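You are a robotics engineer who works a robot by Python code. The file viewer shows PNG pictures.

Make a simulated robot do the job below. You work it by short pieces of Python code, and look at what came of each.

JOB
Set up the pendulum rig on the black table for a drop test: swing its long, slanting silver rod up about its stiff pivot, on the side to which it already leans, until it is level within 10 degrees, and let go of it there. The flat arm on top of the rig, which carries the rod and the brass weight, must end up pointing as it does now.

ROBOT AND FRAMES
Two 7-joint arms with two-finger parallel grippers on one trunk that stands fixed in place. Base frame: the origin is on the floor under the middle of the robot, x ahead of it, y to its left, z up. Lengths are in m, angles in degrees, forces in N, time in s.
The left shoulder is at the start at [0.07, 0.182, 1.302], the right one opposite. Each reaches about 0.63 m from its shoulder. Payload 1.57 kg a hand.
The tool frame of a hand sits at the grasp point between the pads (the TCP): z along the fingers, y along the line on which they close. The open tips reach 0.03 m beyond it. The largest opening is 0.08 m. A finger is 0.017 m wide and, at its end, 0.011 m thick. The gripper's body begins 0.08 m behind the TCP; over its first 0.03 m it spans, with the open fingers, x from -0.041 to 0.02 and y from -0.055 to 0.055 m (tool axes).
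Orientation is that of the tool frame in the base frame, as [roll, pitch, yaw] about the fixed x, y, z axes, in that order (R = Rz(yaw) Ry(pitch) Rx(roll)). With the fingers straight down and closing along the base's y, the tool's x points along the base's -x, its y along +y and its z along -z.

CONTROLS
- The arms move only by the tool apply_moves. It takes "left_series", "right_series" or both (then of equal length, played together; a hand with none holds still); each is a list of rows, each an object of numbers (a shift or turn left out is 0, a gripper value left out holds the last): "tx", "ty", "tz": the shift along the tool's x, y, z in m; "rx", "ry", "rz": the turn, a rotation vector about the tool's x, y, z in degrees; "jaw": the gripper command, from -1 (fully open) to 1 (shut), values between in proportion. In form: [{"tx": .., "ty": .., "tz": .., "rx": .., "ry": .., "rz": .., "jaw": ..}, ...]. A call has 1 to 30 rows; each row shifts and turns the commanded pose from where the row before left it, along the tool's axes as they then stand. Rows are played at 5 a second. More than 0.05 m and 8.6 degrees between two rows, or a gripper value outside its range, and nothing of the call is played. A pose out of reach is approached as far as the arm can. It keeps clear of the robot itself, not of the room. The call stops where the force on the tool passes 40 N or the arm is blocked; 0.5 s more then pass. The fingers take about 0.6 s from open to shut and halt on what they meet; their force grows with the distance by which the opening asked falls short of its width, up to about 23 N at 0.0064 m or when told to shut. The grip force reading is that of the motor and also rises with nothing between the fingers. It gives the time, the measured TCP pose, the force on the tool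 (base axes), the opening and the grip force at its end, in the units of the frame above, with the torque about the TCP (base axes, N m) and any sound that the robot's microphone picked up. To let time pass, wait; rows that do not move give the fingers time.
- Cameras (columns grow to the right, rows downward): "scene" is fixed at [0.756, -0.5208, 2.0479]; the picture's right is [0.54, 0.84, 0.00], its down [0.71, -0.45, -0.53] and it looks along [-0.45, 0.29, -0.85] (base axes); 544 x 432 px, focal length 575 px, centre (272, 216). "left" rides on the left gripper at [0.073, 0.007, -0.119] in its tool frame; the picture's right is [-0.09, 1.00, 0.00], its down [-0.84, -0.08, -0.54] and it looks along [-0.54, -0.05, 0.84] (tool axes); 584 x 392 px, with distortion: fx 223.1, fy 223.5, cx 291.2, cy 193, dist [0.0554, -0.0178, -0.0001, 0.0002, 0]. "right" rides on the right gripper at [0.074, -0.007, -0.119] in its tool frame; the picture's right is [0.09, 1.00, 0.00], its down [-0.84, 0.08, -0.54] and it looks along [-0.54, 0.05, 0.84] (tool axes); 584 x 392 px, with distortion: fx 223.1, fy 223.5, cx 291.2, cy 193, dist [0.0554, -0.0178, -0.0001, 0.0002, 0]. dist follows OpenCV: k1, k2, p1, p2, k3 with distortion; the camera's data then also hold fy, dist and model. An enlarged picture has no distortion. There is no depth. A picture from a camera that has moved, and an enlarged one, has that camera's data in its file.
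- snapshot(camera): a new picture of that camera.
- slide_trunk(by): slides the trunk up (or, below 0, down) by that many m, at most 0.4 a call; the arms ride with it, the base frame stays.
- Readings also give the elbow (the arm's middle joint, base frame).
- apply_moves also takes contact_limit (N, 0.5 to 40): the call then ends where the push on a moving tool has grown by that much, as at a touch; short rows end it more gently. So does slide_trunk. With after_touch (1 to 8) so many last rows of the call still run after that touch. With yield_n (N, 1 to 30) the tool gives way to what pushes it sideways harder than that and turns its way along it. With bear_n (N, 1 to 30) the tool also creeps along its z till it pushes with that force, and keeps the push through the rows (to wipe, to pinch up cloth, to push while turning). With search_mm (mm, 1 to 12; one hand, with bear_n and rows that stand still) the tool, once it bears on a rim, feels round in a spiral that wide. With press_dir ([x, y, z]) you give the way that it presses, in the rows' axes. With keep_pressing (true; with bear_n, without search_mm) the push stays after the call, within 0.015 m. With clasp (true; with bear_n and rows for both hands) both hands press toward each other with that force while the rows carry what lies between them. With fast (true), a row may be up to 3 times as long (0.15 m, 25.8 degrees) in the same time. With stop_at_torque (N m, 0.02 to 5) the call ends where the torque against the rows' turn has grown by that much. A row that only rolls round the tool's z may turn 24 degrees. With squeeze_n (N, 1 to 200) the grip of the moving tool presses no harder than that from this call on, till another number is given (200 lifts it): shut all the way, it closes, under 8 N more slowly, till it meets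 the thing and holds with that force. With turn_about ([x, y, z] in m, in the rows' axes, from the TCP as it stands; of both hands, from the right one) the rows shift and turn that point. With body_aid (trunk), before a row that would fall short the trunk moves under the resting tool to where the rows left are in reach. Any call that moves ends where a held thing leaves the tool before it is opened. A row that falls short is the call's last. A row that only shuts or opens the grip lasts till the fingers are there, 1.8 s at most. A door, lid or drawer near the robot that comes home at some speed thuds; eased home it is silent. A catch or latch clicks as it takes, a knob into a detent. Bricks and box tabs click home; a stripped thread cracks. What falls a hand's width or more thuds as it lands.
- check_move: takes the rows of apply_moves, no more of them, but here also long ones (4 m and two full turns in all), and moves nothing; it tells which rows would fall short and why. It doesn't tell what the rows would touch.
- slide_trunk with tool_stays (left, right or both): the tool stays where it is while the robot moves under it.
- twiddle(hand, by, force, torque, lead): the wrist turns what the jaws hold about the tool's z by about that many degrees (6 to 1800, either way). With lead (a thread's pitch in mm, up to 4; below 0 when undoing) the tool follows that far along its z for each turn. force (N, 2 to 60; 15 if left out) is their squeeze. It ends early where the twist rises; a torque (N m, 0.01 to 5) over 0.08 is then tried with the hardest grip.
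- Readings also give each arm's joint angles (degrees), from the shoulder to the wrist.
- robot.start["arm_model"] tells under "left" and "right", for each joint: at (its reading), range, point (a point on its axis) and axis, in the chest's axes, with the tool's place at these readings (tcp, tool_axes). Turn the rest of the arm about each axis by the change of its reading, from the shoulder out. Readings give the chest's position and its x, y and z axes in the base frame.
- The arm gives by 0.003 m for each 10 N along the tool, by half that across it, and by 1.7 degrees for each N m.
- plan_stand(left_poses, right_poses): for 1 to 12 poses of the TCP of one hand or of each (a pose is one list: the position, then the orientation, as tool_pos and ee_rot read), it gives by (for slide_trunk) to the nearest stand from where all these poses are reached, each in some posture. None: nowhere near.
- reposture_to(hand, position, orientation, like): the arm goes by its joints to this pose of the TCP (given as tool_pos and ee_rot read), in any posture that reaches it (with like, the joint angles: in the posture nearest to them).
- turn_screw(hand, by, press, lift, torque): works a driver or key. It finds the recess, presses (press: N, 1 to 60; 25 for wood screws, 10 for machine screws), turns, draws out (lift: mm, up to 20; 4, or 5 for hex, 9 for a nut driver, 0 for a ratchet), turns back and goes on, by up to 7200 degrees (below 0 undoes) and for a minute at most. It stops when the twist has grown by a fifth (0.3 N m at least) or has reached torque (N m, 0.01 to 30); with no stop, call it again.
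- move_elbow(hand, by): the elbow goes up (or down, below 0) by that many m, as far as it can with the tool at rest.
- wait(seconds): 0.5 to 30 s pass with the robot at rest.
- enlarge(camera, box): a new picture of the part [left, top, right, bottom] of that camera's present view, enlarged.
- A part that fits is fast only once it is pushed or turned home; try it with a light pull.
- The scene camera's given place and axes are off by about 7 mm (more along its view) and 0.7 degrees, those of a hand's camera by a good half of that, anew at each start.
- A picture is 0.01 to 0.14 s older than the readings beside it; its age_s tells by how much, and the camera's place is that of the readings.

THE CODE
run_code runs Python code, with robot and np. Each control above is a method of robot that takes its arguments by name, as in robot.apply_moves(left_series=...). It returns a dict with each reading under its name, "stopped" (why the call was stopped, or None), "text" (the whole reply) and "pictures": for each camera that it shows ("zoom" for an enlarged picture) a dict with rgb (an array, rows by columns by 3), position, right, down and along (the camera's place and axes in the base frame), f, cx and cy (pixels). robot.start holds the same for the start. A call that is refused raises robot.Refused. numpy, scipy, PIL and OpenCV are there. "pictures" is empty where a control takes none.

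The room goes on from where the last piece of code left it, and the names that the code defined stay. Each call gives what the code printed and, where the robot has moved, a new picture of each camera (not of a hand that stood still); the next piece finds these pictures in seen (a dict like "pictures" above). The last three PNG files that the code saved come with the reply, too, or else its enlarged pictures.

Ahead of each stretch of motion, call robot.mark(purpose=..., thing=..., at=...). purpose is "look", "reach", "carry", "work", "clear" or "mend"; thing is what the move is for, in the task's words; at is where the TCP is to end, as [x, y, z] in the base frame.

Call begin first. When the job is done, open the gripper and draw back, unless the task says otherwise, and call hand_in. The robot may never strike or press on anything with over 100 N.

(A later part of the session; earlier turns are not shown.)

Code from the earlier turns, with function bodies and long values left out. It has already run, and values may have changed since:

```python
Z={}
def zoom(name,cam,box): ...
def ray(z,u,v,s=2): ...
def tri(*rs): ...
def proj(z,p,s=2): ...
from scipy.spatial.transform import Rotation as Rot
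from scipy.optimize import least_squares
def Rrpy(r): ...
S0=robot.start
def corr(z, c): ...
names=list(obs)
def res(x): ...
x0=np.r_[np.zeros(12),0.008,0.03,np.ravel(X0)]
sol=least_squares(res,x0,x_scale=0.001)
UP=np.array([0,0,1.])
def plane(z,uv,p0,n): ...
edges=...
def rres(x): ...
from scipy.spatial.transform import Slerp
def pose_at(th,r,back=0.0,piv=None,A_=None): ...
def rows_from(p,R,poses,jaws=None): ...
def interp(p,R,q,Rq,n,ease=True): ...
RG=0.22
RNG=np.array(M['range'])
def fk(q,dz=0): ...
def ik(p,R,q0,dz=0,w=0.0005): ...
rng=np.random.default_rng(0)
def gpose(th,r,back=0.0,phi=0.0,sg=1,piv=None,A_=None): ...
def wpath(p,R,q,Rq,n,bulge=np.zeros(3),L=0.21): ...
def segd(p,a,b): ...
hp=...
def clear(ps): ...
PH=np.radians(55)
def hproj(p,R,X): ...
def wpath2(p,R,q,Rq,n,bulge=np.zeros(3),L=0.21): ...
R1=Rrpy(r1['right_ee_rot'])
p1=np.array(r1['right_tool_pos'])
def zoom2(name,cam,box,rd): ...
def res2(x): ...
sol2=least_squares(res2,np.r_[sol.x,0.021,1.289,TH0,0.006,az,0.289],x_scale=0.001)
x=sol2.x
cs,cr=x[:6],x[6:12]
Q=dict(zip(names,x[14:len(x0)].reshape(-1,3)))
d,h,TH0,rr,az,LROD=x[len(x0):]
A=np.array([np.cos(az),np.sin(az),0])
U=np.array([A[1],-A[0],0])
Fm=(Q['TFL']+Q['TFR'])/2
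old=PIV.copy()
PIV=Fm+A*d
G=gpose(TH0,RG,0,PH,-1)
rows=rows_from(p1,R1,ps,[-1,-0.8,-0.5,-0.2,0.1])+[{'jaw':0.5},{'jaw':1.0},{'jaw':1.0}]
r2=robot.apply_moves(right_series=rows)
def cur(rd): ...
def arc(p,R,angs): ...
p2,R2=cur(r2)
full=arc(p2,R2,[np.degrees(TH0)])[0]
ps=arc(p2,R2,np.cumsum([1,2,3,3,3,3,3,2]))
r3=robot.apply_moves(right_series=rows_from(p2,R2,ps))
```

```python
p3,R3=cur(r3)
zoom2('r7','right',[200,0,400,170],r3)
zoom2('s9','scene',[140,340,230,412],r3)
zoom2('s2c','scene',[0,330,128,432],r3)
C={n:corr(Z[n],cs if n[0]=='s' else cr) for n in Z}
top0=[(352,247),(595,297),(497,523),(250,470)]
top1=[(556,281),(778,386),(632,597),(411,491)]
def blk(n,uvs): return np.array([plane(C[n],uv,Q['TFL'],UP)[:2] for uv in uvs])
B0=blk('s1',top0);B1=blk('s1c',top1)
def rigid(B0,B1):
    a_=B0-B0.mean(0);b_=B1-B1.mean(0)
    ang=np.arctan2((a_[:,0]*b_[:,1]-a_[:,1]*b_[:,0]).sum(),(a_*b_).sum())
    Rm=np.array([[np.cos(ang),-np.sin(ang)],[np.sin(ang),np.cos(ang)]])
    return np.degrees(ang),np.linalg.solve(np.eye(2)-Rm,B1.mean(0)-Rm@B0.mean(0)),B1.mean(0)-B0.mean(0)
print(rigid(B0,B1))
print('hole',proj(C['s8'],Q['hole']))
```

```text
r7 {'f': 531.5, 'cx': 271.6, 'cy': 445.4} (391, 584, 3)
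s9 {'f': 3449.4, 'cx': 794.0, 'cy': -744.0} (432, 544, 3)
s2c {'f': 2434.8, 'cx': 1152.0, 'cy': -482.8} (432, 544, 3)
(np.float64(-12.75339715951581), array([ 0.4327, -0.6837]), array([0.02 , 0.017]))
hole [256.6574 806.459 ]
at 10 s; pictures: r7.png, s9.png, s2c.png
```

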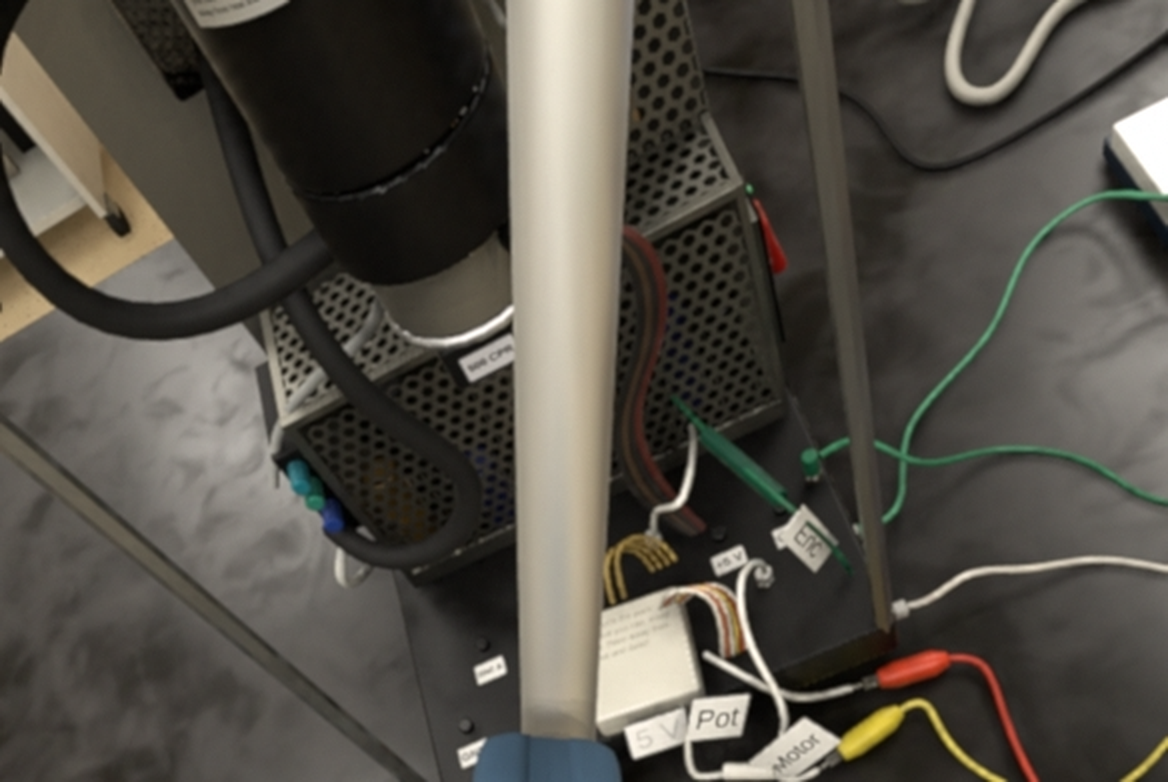

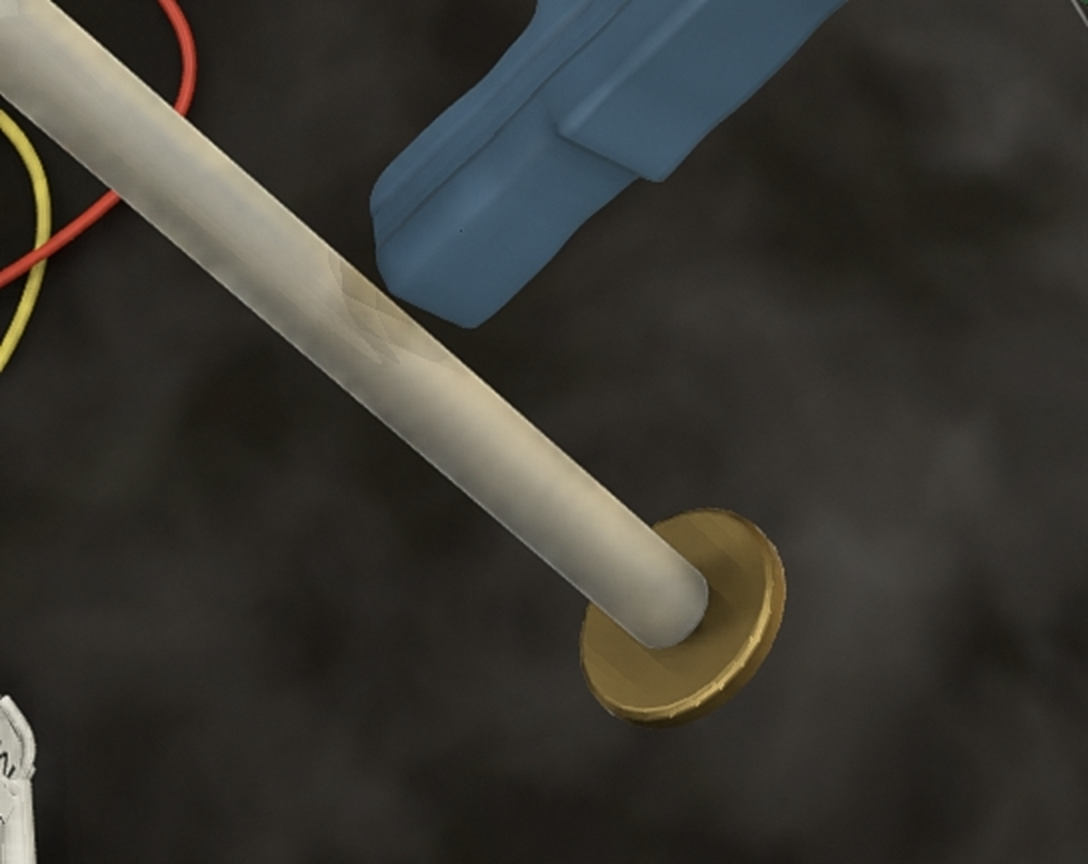

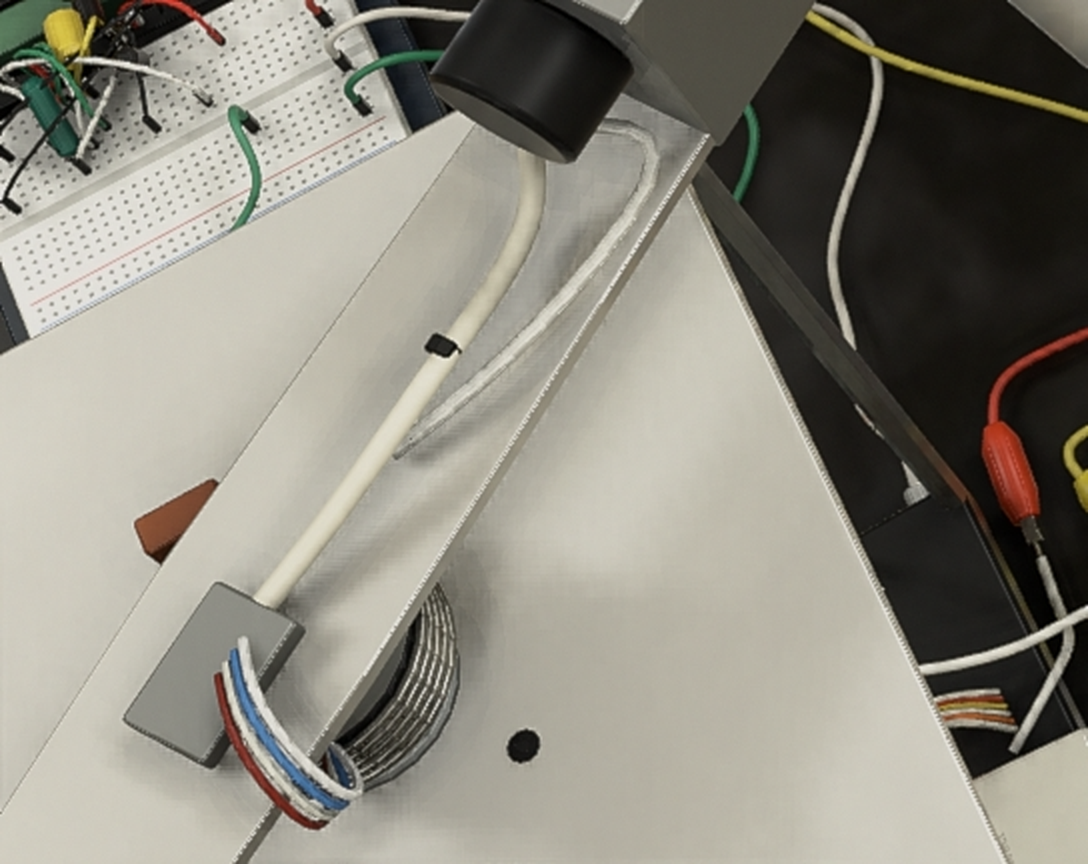

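```python
A0=A.copy();U0=U.copy();PIV0=PIV.copy();az0=az
LARM=(PIV0[:2]-np.array([0.4327,-0.6837]))@A0[:2];O=PIV0-LARM*A0;print(LARM,O)
def state(daz):
    a_=az0+np.radians(daz);A_=np.array([np.cos(a_),np.sin(a_),0]);return O+LARM*A_,A_
def rodfit(edg,x0_,pts=()):
    Cc={n:corr(Z[n],cs if n[0]=='s' else cr) for n in Z}
    def f(x):
        pv,A_=state(x[0]);U_=np.array([A_[1],-A_[0],0]);th=np.radians(x[1]);v=np.cos(th)*U_-np.sin(th)*UP;r=[]
        for n,l in edg.items():
            for uv in l:
                o,dd=ray(Cc[n],*uv); nn=np.cross(dd,v);nn/=np.linalg.norm(nn)
                r.append((abs((pv-o)@nn)-rr)*1000)
        for n,uv in pts: r+=list((proj(Cc[n],pv+LROD*v)-uv)/6)
        return r
    s=least_squares(f,x0_);return s.x,np.round(s.fun,1)
print(rodfit({'s1c':[(865,268),(1087,468),(815,342),(1087,580)],'s9':[(53,0),(650,526),(0,92),(590,602)],'r7':[(507,0),(521,730),(634,0),(597,730)]},[-12.7,60],[('s9',(677,614))]))
def demand(r,th,phi):
    th,phi=np.radians([th,phi]);return abs(LARM*np.sin(th)+r*np.cos(th)*np.tan(phi))/(np.cos(th)*np.hypot(LARM,r/np.cos(phi)))/r
print('failed grip',[round(demand(0.22,t,55),1) for t in(63.6,60,55)])
for phi in(20,10,0,-10,-20,-30): print(phi,[round(demand(0.26,t,phi),1) for t in(60,50,40,20,0)])
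```

```text
0.1566300451431002 [ 0.4318 -0.6847  1.2889]
(array([-12.8829,  60.8945]), array([ 0.3, -0.2, -0.5,  0.1,  0.4,  0.4,  0. ,  0.5, -0.4, -0.1,  0.2,
        0.3, -0.3, -0.4]))
failed grip [np.float64(6.9), np.float64(6.4), np.float64(5.9)]
20 [np.float64(4.4), np.float64(3.4), np.float64(2.7), np.float64(1.8), np.float64(1.1)]
10 [np.float64(4.0), np.float64(2.9), np.float64(2.2), np.float64(1.3), np.float64(0.6)]
0 [np.float64(3.4), np.float64(2.4), np.float64(1.7), np.float64(0.7), np.float64(0.0)]
-10 [np.float64(2.8), np.float64(1.8), np.float64(1.1), np.float64(0.1), np.float64(0.6)]
-20 [np.float64(2.1), np.float64(1.1), np.float64(0.4), np.float64(0.5), np.float64(1.1)]
-30 [np.float64(1.4), np.float64(0.4), np.float64(0.2), np.float64(1.1), np.float64(1.7)]
at 10 s; pictures: none, as the robot has not moved
```

```python
DAZ=-12.88;TH1=np.radians(60.9)
for uv in[(25,10),(285,430)]:
    z=dict(S0['pictures']['scene']);z['cam']='scene';o,d_=ray(corr(z,cs),*uv,s=1);print('table edge',o+d_*(0.89-o[2])/d_[2])
def gp(daz,th,r,back,phi,sg=-1):
    pv,A_=state(daz);return gpose(th,r,back,np.radians(phi),sg,pv,A_)
pv1,A1=state(DAZ);U1=np.array([A1[1],-A1[0],0]);rad1=np.cos(TH1)*U1-np.sin(TH1)*UP;T1=np.sin(TH1)*U1+np.cos(TH1)*UP
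print('tcp in rod frame',(p3-pv1)@rad1,(p3-pv1)@T1,(p3-pv1)@A1,'phi',np.degrees(np.arctan2(-R3[:,2]@T1,-R3[:,2]@A1)),R3[:,2]@rad1)
def orbit(phi,r,n,deep=0.0,out=0.02):
    Gp,GR=gp(DAZ,TH1,r,-deep,phi);sl=Slerp([0,1],Rot.from_matrix([R3,GR]))
    # point of the rod ahead of the tool, in tool axes, blended to the grasp
    r0=(p3+0.04*R3[:,2]-pv1)@rad1;c0=R3.T@(pv1+r0*rad1-p3);c1=np.array([0,0,-deep]);o=[]
    for i in range(1,n+1):
        t=i/n;s=0.5*t+0.5*(3*t*t-2*t**3);s=min(s,1.);Rm=sl(s).as_matrix()
        c=c0*(1-s*s)+c1*s*s+np.array([0,0,out*4*s*(1-s)*(1-s)*1.7])
        o.append((pv1+(r0+(r-r0)*s)*rad1-Rm@c,Rm))
    return o
def lift(phi,r,n,deep=0.0):
    o=[]
    for i in range(1,n+1):
        t=i/n;s=np.clip((t-0.3)/0.7,0,1)
        o.append(gp(DAZ*(1-s),TH1*(1-t)-0.03*t,r,-deep,phi))
    return o
for phi in(10,0,-10,-20,-30):
  for r in(0.24,0.26):
    ps=orbit(phi,r,13)+lift(phi,r,14)
    print(phi,r,robot.check_move(right_series=rows_from(p3,R3,ps))['text'][:260])
```

```text
table edge [-0.8552 -0.3663  0.89  ]
table edge [ 0.5814 -0.3586  0.89  ]
tcp in rod frame 0.18978896251200328 0.031787355553950514 0.03004204794185155 phi 43.897076362763684 0.3083976559015075
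10 0.24 every row is in reach
10 0.26 every row is in reach
0 0.24 every row is in reach
0 0.26 every row is in reach
-10 0.24 every row is in reach
-10 0.26 every row is in reach
-20 0.24 every row is in reach
-20 0.26 every row is in reach
-30 0.24 every row is in reach
-30 0.26 right hand would fall short: row 26 (row 26: the arm would meet the robot's body; short by 0.007 m and 1.0 degrees; another posture of the arm reaches the last pose; with body_aid the robot looks for a place from which the rows are in reach)
at 10 s; pictures: scene
```

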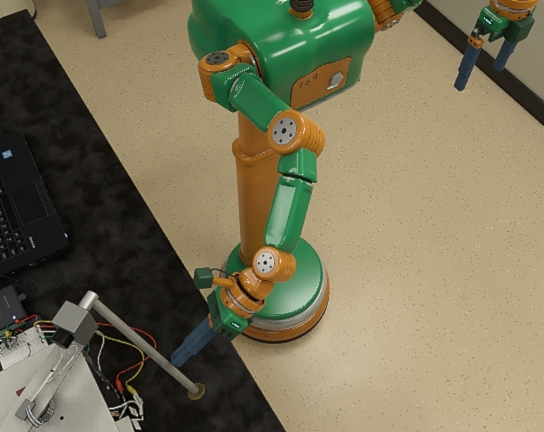

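```python
PHI=-22;RG=0.26;DEEP=0.008
ps=orbit(PHI,RG,14,DEEP)
END1=pv1+0.297*rad1
q=np.array(r3['right_joint angles'])
for i,(p,R) in enumerate(ps):
    W=[p+R@h for h in hp];q,e=ik(p,R,q,w=0.002)
    print(i+1,p.round(3),'rod %.3f'%min(segd(w,pv1,END1) for w in W),'disc %.3f'%min(np.linalg.norm(w-END1) for w in W),'miny %.3f minz %.3f'%(min(w[1] for w in W),min(w[2] for w in W)),q.round(0),fk(q)[2][3].round(2),fk(q)[2][5].round(2))
print(np.array([[np.linalg.norm([r['tx'],r['ty'],r['tz']]),np.linalg.norm([r['rx'],r['ry'],r['rz']])] for r in rows_from(p3,R3,ps)]).max(0))
for p,R in lift(PHI,RG,10,DEEP):
    q,e=ik(p,R,q,w=0.002);print(p.round(3),q.round(0),round(e,3),fk(q)[2][3].round(2))
pe,Re=gp(0,0,RG,-DEEP,PHI)
for ret in([-0.09*Re[:,2]],[-0.05*Re[:,2]+0.02*U0,-0.09*Re[:,2]+0.05*U0],[-0.06*Re[:,2]+0.03*U0,-0.11*Re[:,2]+0.08*U0]):
    print(robot.check_move(right_series=rows_from(p3,R3,ps+lift(PHI,RG,12,DEEP)+[(pe+v,Re) for v in ret]))['text'][:250])
```

```text
1 [ 0.429 -0.457  1.138] rod 0.049 disc 0.105 miny -0.492 minz 1.101 [104. -11. 128.  72.  -6.  32. 120.] [ 0.28 -0.16  1.34] [ 0.42 -0.28  1.26]
2 [ 0.427 -0.45   1.136] rod 0.051 disc 0.104 miny -0.484 minz 1.099 [102. -16. 126.  79.  -6.  25. 123.] [ 0.28 -0.14  1.34] [ 0.41 -0.27  1.25]
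3 [ 0.425 -0.445  1.132] rod 0.053 disc 0.102 miny -0.476 minz 1.095 [ 99. -21. 122.  86.  -5.  18. 127.] [ 0.28 -0.12  1.32] [ 0.39 -0.26  1.23]
4 [ 0.422 -0.442  1.125] rod 0.054 disc 0.098 miny -0.469 minz 1.089 [ 98. -23. 126.  91. -43.  13. 164.] [ 0.28 -0.11  1.32] [ 0.37 -0.26  1.21]
5 [ 0.42  -0.441  1.117] rod 0.053 disc 0.093 miny -0.471 minz 1.082 [ 93. -23. 123.  89. -49.  13. 172.] [ 0.28 -0.11  1.3 ] [ 0.37 -0.26  1.2 ]
6 [ 0.419 -0.443  1.107] rod 0.051 disc 0.087 miny -0.478 minz 1.068 [ 83. -23. 114.  85. -42.  10. 172.] [ 0.28 -0.12  1.27] [ 0.37 -0.27  1.17]
7 [ 0.42  -0.449  1.097] rod 0.048 disc 0.080 miny -0.487 minz 1.051 [ 46. -23.  77.  91.  -8.  -8. 172.] [ 0.22 -0.12  1.16] [ 0.32 -0.29  1.13]
8 [ 0.423 -0.456  1.088] rod 0.046 disc 0.073 miny -0.498 minz 1.035 [ 37. -23.  69.  92.  -1.  -6. 172.] [ 0.2  -0.12  1.14] [ 0.31 -0.28  1.11]
9 [ 0.427 -0.464  1.08 ] rod 0.045 disc 0.068 miny -0.509 minz 1.021 [ 28. -17.  61.  88.   8.  -3. 172.] [ 0.18 -0.14  1.12] [ 0.3  -0.29  1.09]
10 [ 0.434 -0.472  1.074] rod 0.046 disc 0.066 miny -0.520 minz 1.010 [ 20.  -9.  52.  81.  19.   2. 172.] [ 0.16 -0.17  1.1 ] [ 0.3  -0.31  1.07]
11 [ 0.441 -0.478  1.069] rod 0.045 disc 0.064 miny -0.528 minz 1.001 [ 14.   1.  41.  74.  31.  10. 172.] [ 0.14 -0.2   1.1 ] [ 0.3  -0.33  1.06]
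12 [ 0.448 -0.483  1.066] rod 0.046 disc 0.062 miny -0.535 minz 0.995 [ 10.  13.  27.  65.  44.  20. 172.] [ 0.13 -0.24  1.1 ] [ 0.29 -0.34  1.04]
13 [ 0.454 -0.487  1.064] rod 0.047 disc 0.061 miny -0.539 minz 0.991 [  9.  27.   6.  57.  65.  33. 172.] [ 0.12 -0.28  1.11] [ 0.29 -0.35  1.03]
14 [ 0.458 -0.489  1.063] rod 0.046 disc 0.059 miny -0.542 minz 0.988 [ 13.  40. -24.  53.  90.  47. 172.] [ 0.13 -0.32  1.14] [ 0.29 -0.36  1.03]
[0.0122 6.1323]
[ 0.478 -0.476  1.079] [ 18.  37. -23.  53.  90.  47. 172.] 0.581 [ 0.14 -0.31  1.14]
[ 0.497 -0.464  1.097] [ 22.  34. -21.  53.  90.  47. 172.] 0.715 [ 0.16 -0.3   1.14]
[ 0.513 -0.453  1.117] [ 26.  30. -20.  53.  90.  47. 172.] 0.843 [ 0.17 -0.29  1.14]
[ 0.52  -0.441  1.139] [ 26.  29. -16.  58.  90.  46. 172.] 0.795 [ 0.17 -0.28  1.14]
[ 0.524 -0.429  1.163] [ 26.  27. -12.  63.  90.  45. 172.] 0.64 [ 0.17 -0.28  1.13]
[ 0.526 -0.418  1.189] [ 26.  24.  -8.  69.  90.  43. 172.] 0.381 [ 0.18 -0.27  1.13]
[ 0.524 -0.409  1.215] [ 26.  22.  -5.  74.  91.  41. 172.] 0.017 [ 0.18 -0.26  1.13]
[ 0.52  -0.402  1.243] [ 26.  21.  -3.  81.  97.  40. 168.] 0.001 [ 0.18 -0.26  1.13]
[ 0.514 -0.397  1.271] [ 27.  19.  -1.  88. 104.  40. 162.] 0.001 [ 0.18 -0.25  1.13]
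[ 0.505 -0.394  1.3  ] [ 28.  19.   1.  95. 113.  42. 157.] 0.001 [ 0.19 -0.25  1.13]
right hand would fall short: row 15, 16, 17, 18, 19, 20, 21 (row 15: joint 7 at its end (1 is at the shoulder); short by 0.014 m and 3.0 degrees; another posture of the arm reaches the last pose; with body_aid the robot looks for a place from which t
right hand would fall short: row 15, 16, 17, 18, 19, 20, 21 (row 15: joint 7 at its end (1 is at the shoulder); short by 0.014 m and 3.0 degrees; another posture of the arm reaches the last pose; with body_aid the robot looks for a place from which t
right hand would fall short: row 15, 16, 17, 18, 19, 20, 21 (row 15: joint 7 at its end (1 is at the shoulder); short by 0.014 m and 3.0 degrees; another posture of the arm reaches the last pose; with body_aid the robot looks for a place from which t
at 10 s; pictures: scene
```

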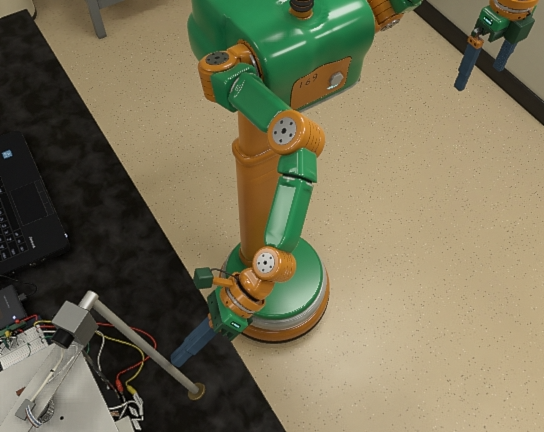

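```python
def family(p,R,n=60):
    out=[]
    for i in range(n):
        q,e=ik(p,R,rng.uniform(RNG[:,0],RNG[:,1]),w=0.0002)
        if e<0.05: out.append(q)
    out=sorted(out,key=lambda q:(q[5]>0,q[2]));last=None
    for q in out:
        if last is None or np.abs(q-last).max()>15: print('  ',q.round(0),fk(q)[2][3].round(2));last=q
for nm,ps_ in(('grasp',gp(DAZ,TH1,0.255,-0.005,-18)),('mid',gp(DAZ*0.7,TH1/2,0.255,-0.005,-18)),('end',gp(0,0,0.255,-0.005,-18))):
    print(nm);family(*ps_,40)
for phi in(-10,-15,-20):
  for r in(0.25,0.26):
    for deep,out in((0.0,0.02),(0.006,0.02),(0.006,0.0),(0.006,0.04)):
        pe,Re=gp(0,0,r,-deep,phi)
        ps=orbit(phi,r,14,deep,out)+lift(phi,r,14,deep)+[(pe-0.04*Re[:,2]+0.02*U0,Re),(pe-0.08*Re[:,2]+0.05*U0,Re)]
        print(phi,r,deep,out,robot.check_move(right_series=rows_from(p3,R3,ps))['text'][:150])
```

```text
grasp
   [  62.   48. -135.   57.  -20.  -79.   11.] [ 0.2  -0.33  1.21]
   [  53.   52. -115.   57.  -32.  -76.    5.] [ 0.18 -0.34  1.2 ]
   [ 39.  53. -88.  57. -46. -71.  -3.] [ 0.16 -0.34  1.19]
   [ 25.  51. -60.  57. -60. -63.  -9.] [ 0.15 -0.34  1.17]
   [ 11.  39. -19.  57. -87. -47. -15.] [ 0.12 -0.31  1.13]
   [  10.   31.   -3.   57. -102.  -39.  -14.] [ 0.12 -0.29  1.12]
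   [  10.   24.   11.   57. -120.  -31.   -9.] [ 0.13 -0.27  1.11]
   [ 20.   7.  46.  57. 164. -23.  34.] [ 0.16 -0.22  1.1 ]
   [ 23.   4.  54.  57. 146. -25.  45.] [ 0.17 -0.22  1.11]
   [ 31.  -0.  72.  57. 116. -32.  59.] [ 0.19 -0.2   1.12]
   [ 46.  -1. 101.  57.  85. -48.  63.] [ 0.22 -0.2   1.15]
   [ 65.  11. 145.  57.  46. -70.  51.] [ 0.25 -0.24  1.2 ]
   [  58.   50. -126.   57.  154.   78. -172.] [ 0.19 -0.34  1.21]
   [ 28.  52. -65.  57. 123.  65. 172.] [ 0.15 -0.34  1.17]
   [ 17.  46. -39.  57. 108.  56. 167.] [ 0.13 -0.33  1.15]
   [ 10.  32.  -5.  57.  80.  39. 166.] [ 0.12 -0.3   1.12]
   [ 10.  23.  13.  57.  57.  30. 172.] [ 0.13 -0.27  1.11]
   [  14.   14.   29.   57.   26.   24. -172.] [ 0.14 -0.25  1.1 ]
   [  29.    1.   67.   57.  -57.   30. -124.] [ 0.18 -0.21  1.12]
   [  51.    1.  112.   57. -105.   54. -118.] [ 0.23 -0.21  1.16]
mid
   [  84.   38. -147.   67.   -5.  -87.   29.] [ 0.25 -0.31  1.27]
   [  78.   44. -130.   67.  -16.  -85.   21.] [ 0.23 -0.32  1.25]
   [  67.   48. -109.   67.  -28.  -82.   13.] [ 0.22 -0.33  1.23]
   [ 57.  49. -91.  67. -38. -78.   6.] [ 0.2  -0.33  1.22]
   [ 48.  48. -73.  67. -46. -73.   1.] [ 0.19 -0.33  1.2 ]
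   [ 38.  45. -55.  67. -56. -67.  -4.] [ 0.18 -0.32  1.18]
   [ 31.  40. -39.  67. -65. -61.  -8.] [ 0.18 -0.31  1.16]
   [  24.   14.    9.   67. -106.  -32.  -11.] [ 0.17 -0.24  1.12]
   [  29.    0.   32.   67. -150.  -19.   12.] [ 0.19 -0.2   1.12]
   [ 45. -13.  69.  67. 121. -26.  71.] [ 0.23 -0.15  1.15]
   [ 65. -14. 104.  67.  85. -46.  78.] [ 0.26 -0.15  1.2 ]
   [ 74. -10. 121.  67.  72. -56.  76.] [ 0.28 -0.16  1.23]
   [  60.   49.  -96.   67.  145.   79. -172.] [ 0.21 -0.33  1.22]
   [ 25.  30. -16.  67.  99.  49. 167.] [ 0.17 -0.28  1.14]
   [ 24.  12.  12.  67.  70.  30. 170.] [ 0.18 -0.23  1.12]
   [  28.    2.   30.   67.   35.   20. -172.] [ 0.19 -0.2   1.12]
   [  34.   -6.   46.   67.   -9.   18. -141.] [ 0.2  -0.18  1.13]
   [  37.   -8.   52.   67.  -26.   19. -129.] [ 0.21 -0.17  1.14]
   [  41.  -11.   60.   67.  -44.   22. -117.] [ 0.22 -0.16  1.14]
   [  53.  -15.   82.   67.  -76.   33. -103.] [ 0.24 -0.15  1.17]
   [  79.   -7.  132.   67. -117.   62. -107.] [ 0.28 -0.17  1.24]
end
   [ 106.   55. -132.   99.  -14.  -94.   30.] [ 0.21 -0.35  1.32]
   [  94.   59. -116.   99.  -20.  -91.   23.] [ 0.2  -0.36  1.3 ]
   [ 61.  60. -71.  99. -34. -83.   7.] [ 0.18 -0.36  1.25]
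   [ 47.  57. -52.  99. -39. -78.  -0.] [ 0.18 -0.35  1.22]
   [ 31.  42. -23.  99. -50. -65. -14.] [ 0.17 -0.32  1.17]
   [ 27.   9.  11.  99. -60. -35. -41.] [ 0.19 -0.22  1.12]
   [-57. 145.  14.  99.   8. -95.  56.] [ 0.23 -0.3   1.38]
   [ 34. -10.  30.  99. -51. -16. -71.] [ 0.21 -0.15  1.13]
   [-66. 131.  34.  99.  -7. -95.  39.] [ 0.22 -0.34  1.35]
   [ 36. -13.  34.  99. -43. -13. -82.] [ 0.21 -0.14  1.14]
   [  40.  -19.   42.   99.  -15.   -9. -116.] [ 0.22 -0.13  1.15]
   [105. -23. 131. 100.  53. -59. 113.] [ 0.27 -0.11  1.34]
   [115. -12. 147.  99.  46. -70. 102.] [ 0.27 -0.15  1.37]
   [  94.   59. -116.  100.  159.   91. -157.] [ 0.2  -0.36  1.3 ]
   [  78.   61.  -93.  100.  153.   88. -166.] [ 0.19 -0.36  1.27]
   [ 26.  25.  -4. 100. 123.  49. 152.] [ 0.18 -0.27  1.13]
   [ 38. -16.  38. 100. 149.  10.  83.] [ 0.22 -0.13  1.15]
   [  45.  -23.   49.  100. -158.    9.   21.] [ 0.23 -0.11  1.17]
   [ 105.  -23.  131.  100. -127.   59.  -67.] [ 0.27 -0.11  1.34]
-10 0.25 0.0 0.02 right hand would fall short: row 30 (row 30: the arm would meet the robot's body; short by 0.034 m and 0.0 degrees; another posture of the arm reaches
-10 0.25 0.006 0.02 right hand would fall short: row 30 (row 30: the arm would meet the robot's body; short by 0.023 m and 0.0 degrees; another posture of the arm reaches
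-10 0.25 0.006 0.0 right hand would fall short: row 30 (row 30: the arm would meet the robot's body; short by 0.013 m and 0.0 degrees; another posture of the arm reaches
-10 0.25 0.006 0.04 right hand would fall short: row 30 (row 30: the arm would meet the robot's body; short by 0.011 m and 0.0 degrees; another posture of the arm reaches
-10 0.26 0.0 0.02 right hand would fall short: row 30 (row 30: the arm would meet the robot's body; short by 0.024 m and 0.0 degrees; another posture of the arm reaches
-10 0.26 0.006 0.02 right hand would fall short: row 30 (row 30: the arm would meet the robot's body; short by 0.026 m and 0.0 degrees; another posture of the arm reaches
-10 0.26 0.006 0.0 right hand would fall short: row 30 (row 30: the arm would meet the robot's body; short by 0.023 m and 0.0 degrees; another posture of the arm reaches
-10 0.26 0.006 0.04 every row is in reach
-15 0.25 0.0 0.02 right hand would fall short: row 30 (row 30: the arm would meet the robot's body; short by 0.034 m and 0.0 degrees; another posture of the arm reaches
-15 0.25 0.006 0.02 right hand would fall short: row 30 (row 30: the arm would meet the robot's body; short by 0.023 m and 0.0 degrees; another posture of the arm reaches
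-15 0.25 0.006 0.0 right hand would fall short: row 30 (row 30: the arm would meet the robot's body; short by 0.032 m and 0.0 degrees; another posture of the arm reaches
-15 0.25 0.006 0.04 right hand would fall short: row 30 (row 30: the arm would meet the robot's body; short by 0.013 m and 0.0 degrees; another posture of the arm reaches
-15 0.26 0.0 0.02 right hand would fall short: row 30 (row 30: the arm would meet the robot's body; short by 0.037 m and 0.0 degrees; another posture of the arm reaches
-15 0.26 0.006 0.02 right hand would fall short: row 30 (row 30: the arm would meet the robot's body; short by 0.026 m and 0.0 degrees; another posture of the arm reaches
-15 0.26 0.006 0.0 right hand would fall short: row 30 (row 30: the arm would meet the robot's body; short by 0.023 m and 0.0 degrees; another posture of the arm reaches
-15 0.26 0.006 0.04 right hand would fall short: row 30 (row 30: the arm would meet the robot's body; short by 0.021 m and 0.0 degrees; another posture of the arm reaches
-20 0.25 0.0 0.02 every row is in reach
-20 0.25 0.006 0.02 every row is in reach
-20 0.25 0.006 0.0 every row is in reach
-20 0.25 0.006 0.04 every row is in reach
-20 0.26 0.0 0.02 every row is in reach
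-20 0.26 0.006 0.02 right hand would fall short: row 18 (row 18: joint 7 at its end (1 is at the shoulder); short by 0.015 m and 3.0 degrees; another posture of the arm r
-20 0.26 0.006 0.0 right hand would fall short: row 25, 29 (row 25: the arm would meet the robot's body; short by 0.019 m and 4.0 degrees; another posture of the arm rea
-20 0.26 0.006 0.04 right hand would fall short: row 18 (row 18: joint 7 at its end (1 is at the shoulder); short by 0.011 m and 2.0 degrees; another posture of the arm r
at 10 s; pictures: scene
```

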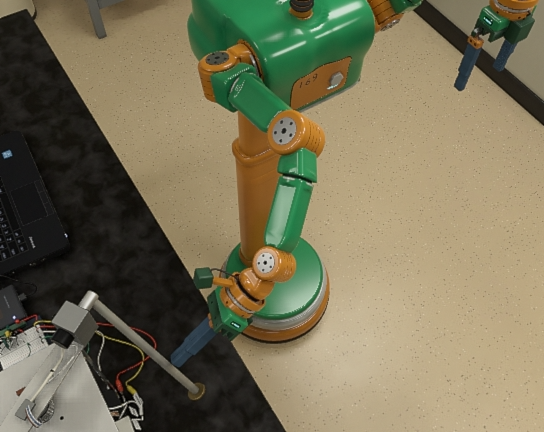

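```python
PHI=-20;RG=0.25;DEEP=0.006
ps=orbit(PHI,RG,14,DEEP,0.02)
rows=rows_from(p3,R3,ps,[0.6,-0.2,-1]+[-1]*9+[-0.6,-0.2])
t=robot.check_move(right_series=rows)['text'];print(t)
if 'every row' in t:
    robot.mark(purpose='mend',thing='silver rod',at=[float(v) for v in ps[-1][0]])
    r4=robot.apply_moves(right_series=rows);print(r4['text'])
    print(ps[-1][0],Rot.from_matrix(ps[-1][1]).as_euler('xyz',degrees=True))
    p4,R4=cur(r4)
    zoom2('r8','right',[190,20,400,290],r4)
    zoom2('s10','scene',[0,240,260,432],r4)
    c=corr(Z['r8'],cr)
    for r_ in(0.2,0.23,0.25,0.27,LROD): print(r_,proj(c,pv1+r_*rad1))
    print(robot.check_move(right_series=rows_from(p4,R4,lift(PHI,RG,24,DEEP)))['text'])
```

```text
right hand would fall short: row 5, 6, 7, 8, 9, 10, 11, 12, 13 (row 5: joint 2, 7 at its end (1 is at the shoulder); short by 0.008 m and 5.0 degrees; another posture of the arm reaches the last pose; with body_aid the robot looks for a place from which the rows are in reach)
at 10 s; pictures: scene
```

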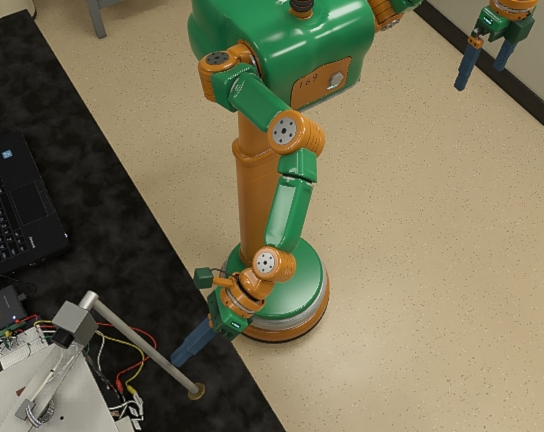

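```python
q3=np.array(r3['right_joint angles']);CH=np.array(r3['chest position']);CA=np.array(r3['chest axes']).T
pf,Rf,_=fk(q3);print(pf-p3,np.degrees(Rot.from_matrix(Rf.T@R3).as_rotvec()))
dP=p3-pf;dR=Rf.T@R3
def fkc(q):
    a,b,c=fk(q);return a+dP,b@dR
def rodin(p,R):
    # where the rod crosses the tool's y-z plane
    o=R.T@(pv1-p);v=R.T@rad1;s=-o[0]/v[0];return s,(o+s*v)[1:],np.degrees(np.arctan2(v[1],-v[0]))
Gp,GR=gp(DAZ,TH1,RG,-DEEP,PHI)
cands={}
for nm,seed in(('a',[46,-1,101,57,85,-48,63]),('b',[58,5,128,57,60,-62,57]),('c',[31,0,72,57,116,-32,59])):
    qg,e=ik(Gp-dP,GR@dR.T,np.array(seed,float));cands[nm]=qg;print(nm,qg.round(0),e)
    for t in np.linspace(0,1,9):
        s,yz,an=rodin(*fkc(q3+(qg-q3)*t));print('   %.2f r %.3f'%(t,s),yz.round(3),round(an))
```

```text
[-0.0027 -0.001  -0.0003] [-0.1172  0.0548 -0.0969]
a [ 44.  -1. 100.  60.  83. -50.  67.] 1.6974441922722876e-05
   0.00 r 0.204 [0.002 0.046] 5
   0.12 r 0.239 [0.009 0.029] 5
   0.25 r 0.262 [0.015 0.011] 7
   0.38 r 0.274 [ 0.017 -0.007] 8
   0.50 r 0.278 [ 0.015 -0.022] 9
   0.62 r 0.277 [ 0.01 -0.03] 9
   0.75 r 0.272 [ 0.005 -0.031] 8
   0.88 r 0.263 [ 0.    -0.022] 4
   1.00 r 0.250 [-0.    -0.006] 0
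b [ 58.   5. 127.  60.  59. -65.  61.] 1.349011685343315e-05
   0.00 r 0.204 [0.002 0.046] 5
   0.12 r 0.254 [0.016 0.037] 4
   0.25 r 0.289 [0.028 0.025] 6
   0.38 r 0.308 [0.035 0.011] 8
   0.50 r 0.314 [ 0.036 -0.005] 11
   0.62 r 0.308 [ 0.031 -0.018] 11
   0.75 r 0.295 [ 0.021 -0.023] 10
   0.88 r 0.276 [ 0.01 -0.02] 6
   1.00 r 0.250 [-0.    -0.006] 0
c [ 28.   0.  70.  60. 115. -33.  63.] 1.8898317093637857e-05
   0.00 r 0.204 [0.002 0.046] 5
   0.12 r 0.221 [-0.002  0.016] 6
   0.25 r 0.227 [-0.004 -0.012] 8
   0.38 r 0.229 [-0.005 -0.033] 9
   0.50 r 0.230 [-0.008 -0.046] 9
   0.62 r 0.233 [-0.01 -0.05] 7
   0.75 r 0.238 [-0.01  -0.044] 5
   0.88 r 0.244 [-0.007 -0.029] 2
   1.00 r 0.250 [-0.    -0.006] 0
at 10 s; pictures: none, as the robot has not moved
```

```python
N=14
def plan_regrip(qg):
    ts=np.arange(1,N+1)/N;ss=0.4*ts+0.6*(3*ts**2-2*ts**3);out=[];qs=[]
    r0,yz0,_=rodin(p3,R3)
    for i,s in enumerate(ss):
        qn=q3+(qg-q3)*s
        zt=yz0[1]+0.004*np.sin(np.pi*min(s/0.3,1)) if s<0.15 else None
        zt=(yz0[1]+0.008*4*s*(1-s))*(1-s**1.5)+(-DEEP)*s**1.5
        rt=r0+(RG-r0)*min(1,s*1.6)
        def f(q):
            r_,yz,an=rodin(*fkc(q))
            return np.r_[(q-qn)/4,(r_-rt)/0.003,(yz[0]-yz0[0]*(1-s))/0.002,(yz[1]-zt)/0.003]
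        q=least_squares(f,qn).x;qs.append(q);out.append(fkc(q))
    out[-1]=(Gp,GR)
    return out,qs
for nm in 'ab':
    ps,qs=plan_regrip(cands[nm]);cands[nm+'ps']=ps
    for (p,R),q in zip(ps,qs):
        s,yz,an=rodin(p,R);print(q.round(0),'r %.3f'%s,yz.round(3),round(an))
    print(np.array([[np.linalg.norm([r['tx'],r['ty'],r['tz']]),np.linalg.norm([r['rx'],r['ry'],r['rz']])] for r in rows_from(p3,R3,ps)]).max(0))
    print(robot.check_move(right_series=rows_from(p3,R3,ps))['text'][:200])
    print(robot.check_move(right_series=rows_from(p3,R3,ps+lift(PHI,RG,16,DEEP)))['text'][:200])
    for k in range(4):
        dv=rng.normal(size=3)*0.003
        print(robot.check_move(right_series=rows_from(p3,R3,[(p+dv,R) for p,R in ps]))['text'][:100])
```

```text
[104. -10. 128.  71.  -2.  33. 116.] r 0.207 [0.002 0.046] 5
[102. -11. 126.  72.   3.  31. 114.] r 0.211 [0.002 0.046] 5
[100. -13. 123.  74.   8.  28. 110.] r 0.217 [0.002 0.045] 5
[ 98. -15. 120.  76.  14.  25. 106.] r 0.223 [0.002 0.043] 5
[ 94. -16. 117.  79.  22.  19. 102.] r 0.229 [0.002 0.039] 5
[ 89. -18. 114.  82.  29.  13.  97.] r 0.236 [0.002 0.033] 5
[ 83. -20. 112.  85.  39.   3.  93.] r 0.244 [0.002 0.027] 5
[ 75. -20. 110.  87.  49. -11.  88.] r 0.251 [0.001 0.02 ] 7
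[ 65. -18. 109.  85.  61. -26.  83.] r 0.253 [0.001 0.013] 8
[ 57. -13. 108.  78.  69. -38.  79.] r 0.252 [0.    0.008] 7
[ 52.  -9. 105.  72.  75. -45.  75.] r 0.252 [-0.     0.003] 5
[ 48.  -5. 103.  66.  79. -48.  72.] r 0.251 [-0.    -0.001] 3
[ 46.  -3. 101.  62.  81. -49.  69.] r 0.250 [-0.    -0.004] 1
[ 44.  -1. 100.  60.  83. -50.  67.] r 0.250 [-0.    -0.006] 0
[ 0.0125 12.1303]
every row is in reach
every row is in reach
every row is in reach
every row is in reach
every row is in reach
every row is in reach
[105.  -9. 129.  71.  -3.  33. 116.] r 0.207 [0.002 0.046] 4
[104. -10. 128.  73.   0.  31. 113.] r 0.211 [0.002 0.046] 4
[103. -11. 126.  75.   4.  27. 109.] r 0.217 [0.002 0.045] 3
[102. -12. 125.  78.   9.  22. 105.] r 0.223 [0.002 0.042] 2
[100. -13. 124.  81.  14.  16. 100.] r 0.230 [0.002 0.038] 2
[ 97. -14. 124.  85.  20.   7.  95.] r 0.237 [0.002 0.033] 2
[ 93. -15. 124.  88.  28.  -5.  90.] r 0.244 [0.002 0.026] 4
[ 87. -14. 125.  90.  37. -21.  84.] r 0.251 [0.001 0.019] 6
[ 78. -11. 127.  88.  47. -40.  79.] r 0.254 [0.    0.013] 8
[ 70.  -6. 128.  80.  54. -53.  75.] r 0.253 [-0.     0.007] 8
[ 65.  -1. 128.  72.  56. -60.  70.] r 0.252 [-0.     0.003] 6
[ 61.   2. 128.  66.  58. -63.  66.] r 0.251 [-0.    -0.001] 4
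[ 59.   4. 127.  62.  59. -65.  63.] r 0.251 [-0.    -0.004] 2
[ 58.   5. 127.  60.  59. -65.  61.] r 0.250 [-0.    -0.006] 0
[ 0.013  12.8827]
every row is in reach
every row is in reach
every row is in reach
every row is in reach
every row is in reach
every row is in reach
at 10 s; pictures: scene
```

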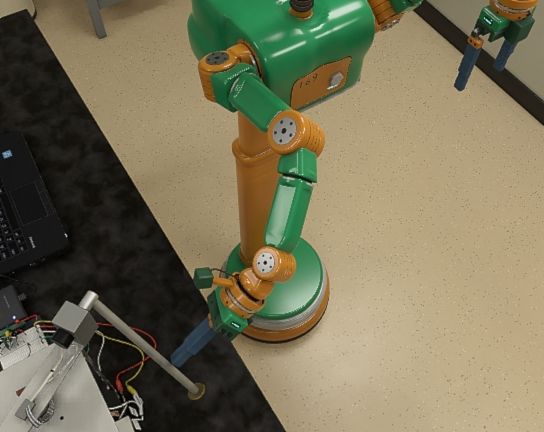

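```python
def resample(p,R,ps,n):
    Ps=np.array([p]+[a for a,b in ps]);Rs=Rot.from_matrix([R]+[b for a,b in ps])
    dl=np.hypot(np.degrees((Rs[:-1].inv()*Rs[1:]).magnitude())/8,np.linalg.norm(np.diff(Ps,axis=0),axis=1)/0.025)
    sl_=np.r_[0,np.cumsum(dl)];sl_/=sl_[-1];sp=Slerp(sl_,Rs);out=[]
    for i in range(1,n+1):
        t=i/n;s=min(1.0,0.5*t+0.5*(3*t*t-2*t**3))
        out.append((np.array([np.interp(s,sl_,Ps[:,k]) for k in range(3)]),sp(s).as_matrix()))
    return out
ps=resample(p3,R3,cands['bps'],15)
rows=rows_from(p3,R3,ps,[0.4,-0.4,-1]+[-1]*10+[-0.6,-0.2])
print([rodin(*x_)[1].round(3).tolist() for x_ in ps])
print(np.array([[np.linalg.norm([r['tx'],r['ty'],r['tz']]),np.linalg.norm([r['rx'],r['ry'],r['rz']])] for r in rows]).max(0))
t=robot.check_move(right_series=rows)['text'];print(t)
if 'every row' in t:
    robot.mark(purpose='mend',thing='silver rod',at=[float(v) for v in ps[-1][0]])
    r4=robot.apply_moves(right_series=rows);print(r4['text'])
    print(ps[-1][0],Rot.from_matrix(ps[-1][1]).as_euler('xyz',degrees=True))
    p4,R4=cur(r4)
    zoom2('r8','right',[190,20,400,290],r4)
    zoom2('s10','scene',[0,240,260,432],r4)
    c=corr(Z['r8'],cr)
    for r_ in(0.2,0.23,0.25,0.27,LROD): print(r_,proj(c,pv1+r_*rad1))
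    print(robot.check_move(right_series=rows_from(p4,R4,lift(PHI,RG,24,DEEP)))['text'])
```

```text
[[0.002, 0.046], [0.002, 0.044], [0.002, 0.04], [0.002, 0.035], [0.002, 0.029], [0.002, 0.024], [0.001, 0.02], [0.001, 0.016], [0.001, 0.013], [0.0, 0.01], [-0.0, 0.007], [-0.0, 0.004], [-0.0, 0.0], [-0.0, -0.003], [-0.0, -0.006]]
[0.0107 6.4744]
every row is in reach
t: 14.3
left_tool_pos: [0.337, 0.1808, 1.3657]
left_ee_rot: [179.9, -0.1, 180.0]
left_wrist_force: [0.3, -0.2, 0.4]
left_ft_torque: [-0.01, 0.01, -0.04]
left_gripper_width: 0.08
left_gripper_force: 0.0
left_joint angles: [151.1, 27.4, -120.7, 64.9, -43.3, 114.8, -146.9]
left_elbow: [0.1785, 0.2641, 1.4751]
right_tool_pos: [0.4524, -0.4873, 1.0721]
right_ee_rot: [-69.7, -60.6, -147.0]
right_wrist_force: [0.3, -0.1, -0.7]
right_ft_torque: [0.02, 0.0, -0.04]
right_gripper_width: 0.048
right_gripper_force: 0.1
right_joint angles: [7.4, 26.3, 8.1, 59.3, 61.4, 32.5, 173.3]
right_elbow: [0.1168, -0.2818, 1.1162]
right joints allow a turn about the tool's z of: [0.0, -360.0]
trunk travel left (down, up): [-0.943, -0.003]
chest position: [0.003, -0.0001, 1.3051]
chest axes: [[1.0, 0.0, -0.0022], [0.0, 1.0, 0.0008], [0.0022, -0.0008, 1.0]]
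[ 0.4525 -0.4908  1.0714] [ -70.      -60.9    -146.8404]
r8 {'f': 330.6, 'cx': 286.4, 'cy': 249.2} (391, 584, 3)
s10 {'f': 1202.9, 'cx': 569.1, 'cy': -19.9} (432, 544, 3)
0.2 [621.3886 257.6186]
0.23 [602.063  419.0625]
0.25 [591.6776 505.8214]
0.27 [582.7873 580.0902]
0.29357113915997574 [573.8241 654.9677]
every row is in reach
at 14 s; pictures: scene, right, r8.png, s10.png
```

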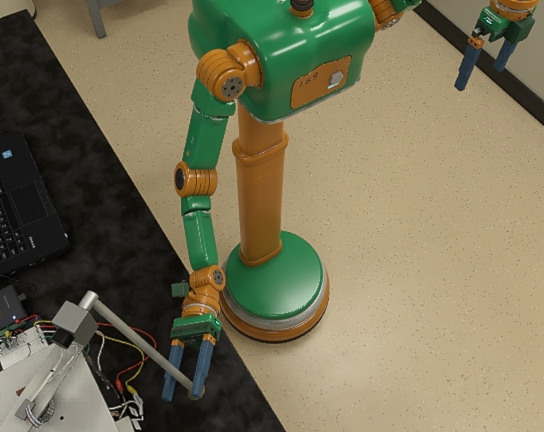

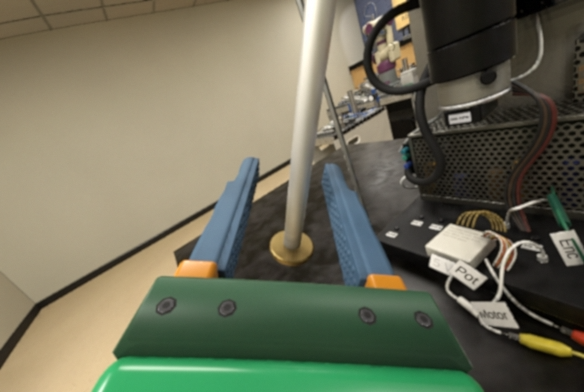

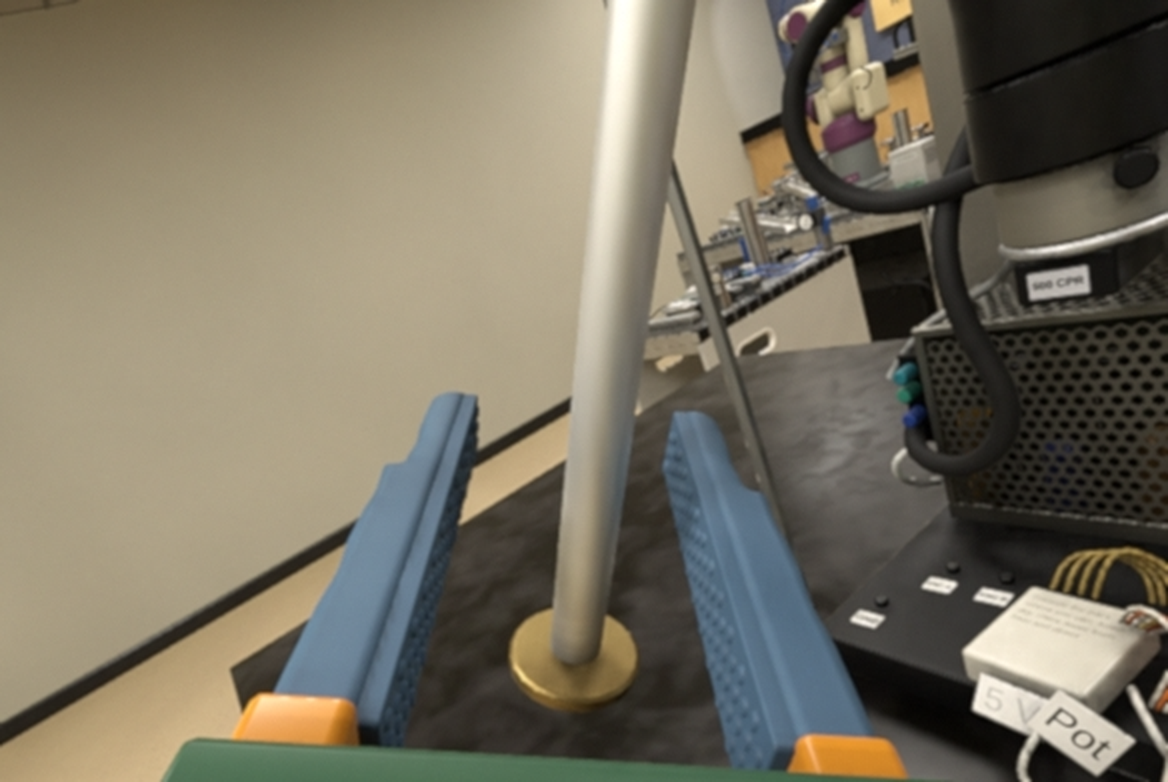

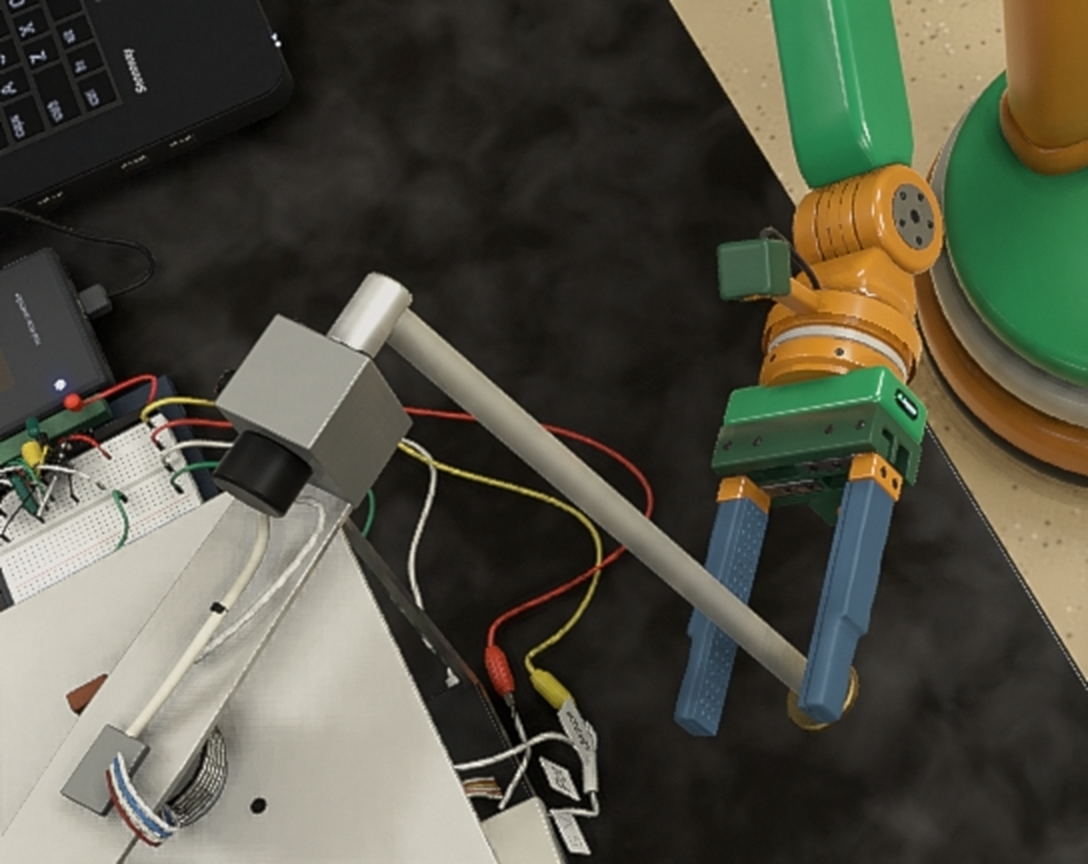

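```python
q4=np.array(r4['right_joint angles']);CH=np.array(r4['chest position']);CA=np.array(r4['chest axes']).T
pf,Rf,_=fk(q4);dP=p4-pf;dR=Rf.T@R4;print(dP,rodin(p4,R4))
RNG0=RNG.copy();RNG[6]=[-200,220]
def minj7(p,R,q0):
    def f(q):
        a,b=fkc(q);return np.r_[(a-p)*1000,Rot.from_matrix(R.T@b).as_rotvec()*300,(q[6]-100)*0.01]
    return least_squares(f,q0,bounds=(RNG[:,0],RNG[:,1])).x
for daz in(DAZ,-6,0):
    for th in(60.9,50,40,25,10,0):
        q=minj7(*gp(daz,np.radians(th),RG,-DEEP,PHI),np.array([10,32,-5,57,80,39,166.]));print(daz,th,q.round(0))
RNG=RNG0
```

```text
[ 0.0023 -0.0012 -0.0007] (np.float64(0.2503264459519235), array([ 0.0028, -0.0039]), np.float64(0.2545263083217697))
-12.88 60.9 [  9.  40. -18.  58.  90.  46. 168.]
-12.88 50 [ 18.  35. -18.  57.  90.  47. 170.]
-12.88 40 [ 25.  30. -17.  55.  90.  48. 172.]
-12.88 25 [ 35.  24. -15.  54.  90.  49. 175.]
-12.88 10 [ 45.  18. -10.  54.  90.  50. 176.]
-12.88 0 [ 51.  15.  -6.  54.  90.  50. 177.]
-6 60.9 [ -0.  49. -21.  65.  90.  48. 178.]
-6 50 [  5.  42. -16.  69.  90.  46. 176.]
-6 40 [ 10.  35. -10.  72.  90.  43. 173.]
-6 25 [ 18.  23.  -1.  77.  90.  38. 168.]
-6 10 [ 29.  11.   9.  81.  90.  33. 162.]
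-6 0 [ 37.   2.  17.  83.  90.  29. 158.]
0 60.9 [ -5.  57. -29.  67.  90.  54. 190.]
0 50 [ -4.  50. -18.  75.  90.  49. 185.]
0 40 [ -2.  41.  -8.  82.  90.  42. 179.]
0 25 [  7.  22.   8.  90.  90.  28. 167.]
0 10 [ 27. -10.  35.  97. 134.   3. 100.]
0 0 [ 34. -13.  35. 100. 137.   9. 100.]
at 14 s; pictures: none, as the robot has not moved
```

```python
def gpb(daz,th,r,deep,phi,beta):
    p,R=gp(daz,th,r,0,phi);R=R@Rot.from_euler('y',beta,degrees=True).as_matrix();return p+deep*R[:,2],R
RNG=RNG0.copy();RNG[6]=[-200,220]
path=[(DAZ,60.9),(DAZ,50),(-11.5,38),(-7.5,25),(-3,10),(0,0)]
for phi,beta in((-20,0),(-15,0),(-20,10),(-20,-10),(-20,20),(-20,-20)):
    print(phi,beta,[minj7(*gpb(d_,np.radians(t_),RG,DEEP,phi,beta),np.array([10,32,-5,57,80,39,166.]))[[3,6]].round(0).tolist() for d_,t_ in path])
RNG=RNG0
```

```text
-20 0 [[58.0, 168.0], [57.0, 170.0], [60.0, 172.0], [73.0, 169.0], [89.0, 155.0], [100.0, 100.0]]
-15 0 [[62.0, 157.0], [61.0, 159.0], [64.0, 160.0], [77.0, 154.0], [93.0, 100.0], [103.0, 100.0]]
-20 10 [[32.0, 184.0], [27.0, 187.0], [35.0, 185.0], [58.0, 178.0], [79.0, 167.0], [92.0, 155.0]]
-20 -10 [[72.0, 150.0], [71.0, 154.0], [73.0, 157.0], [82.0, 148.0], [96.0, 100.0], [104.0, 100.0]]
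-20 20 [[12.0, 193.0], [12.0, 193.0], [12.0, 196.0], [28.0, 192.0], [64.0, 175.0], [80.0, 165.0]]
-20 -20 [[80.0, 100.0], [79.0, 100.0], [80.0, 100.0], [88.0, 100.0], [98.0, 105.0], [106.0, 117.0]]
at 14 s; pictures: none, as the robot has not moved
```

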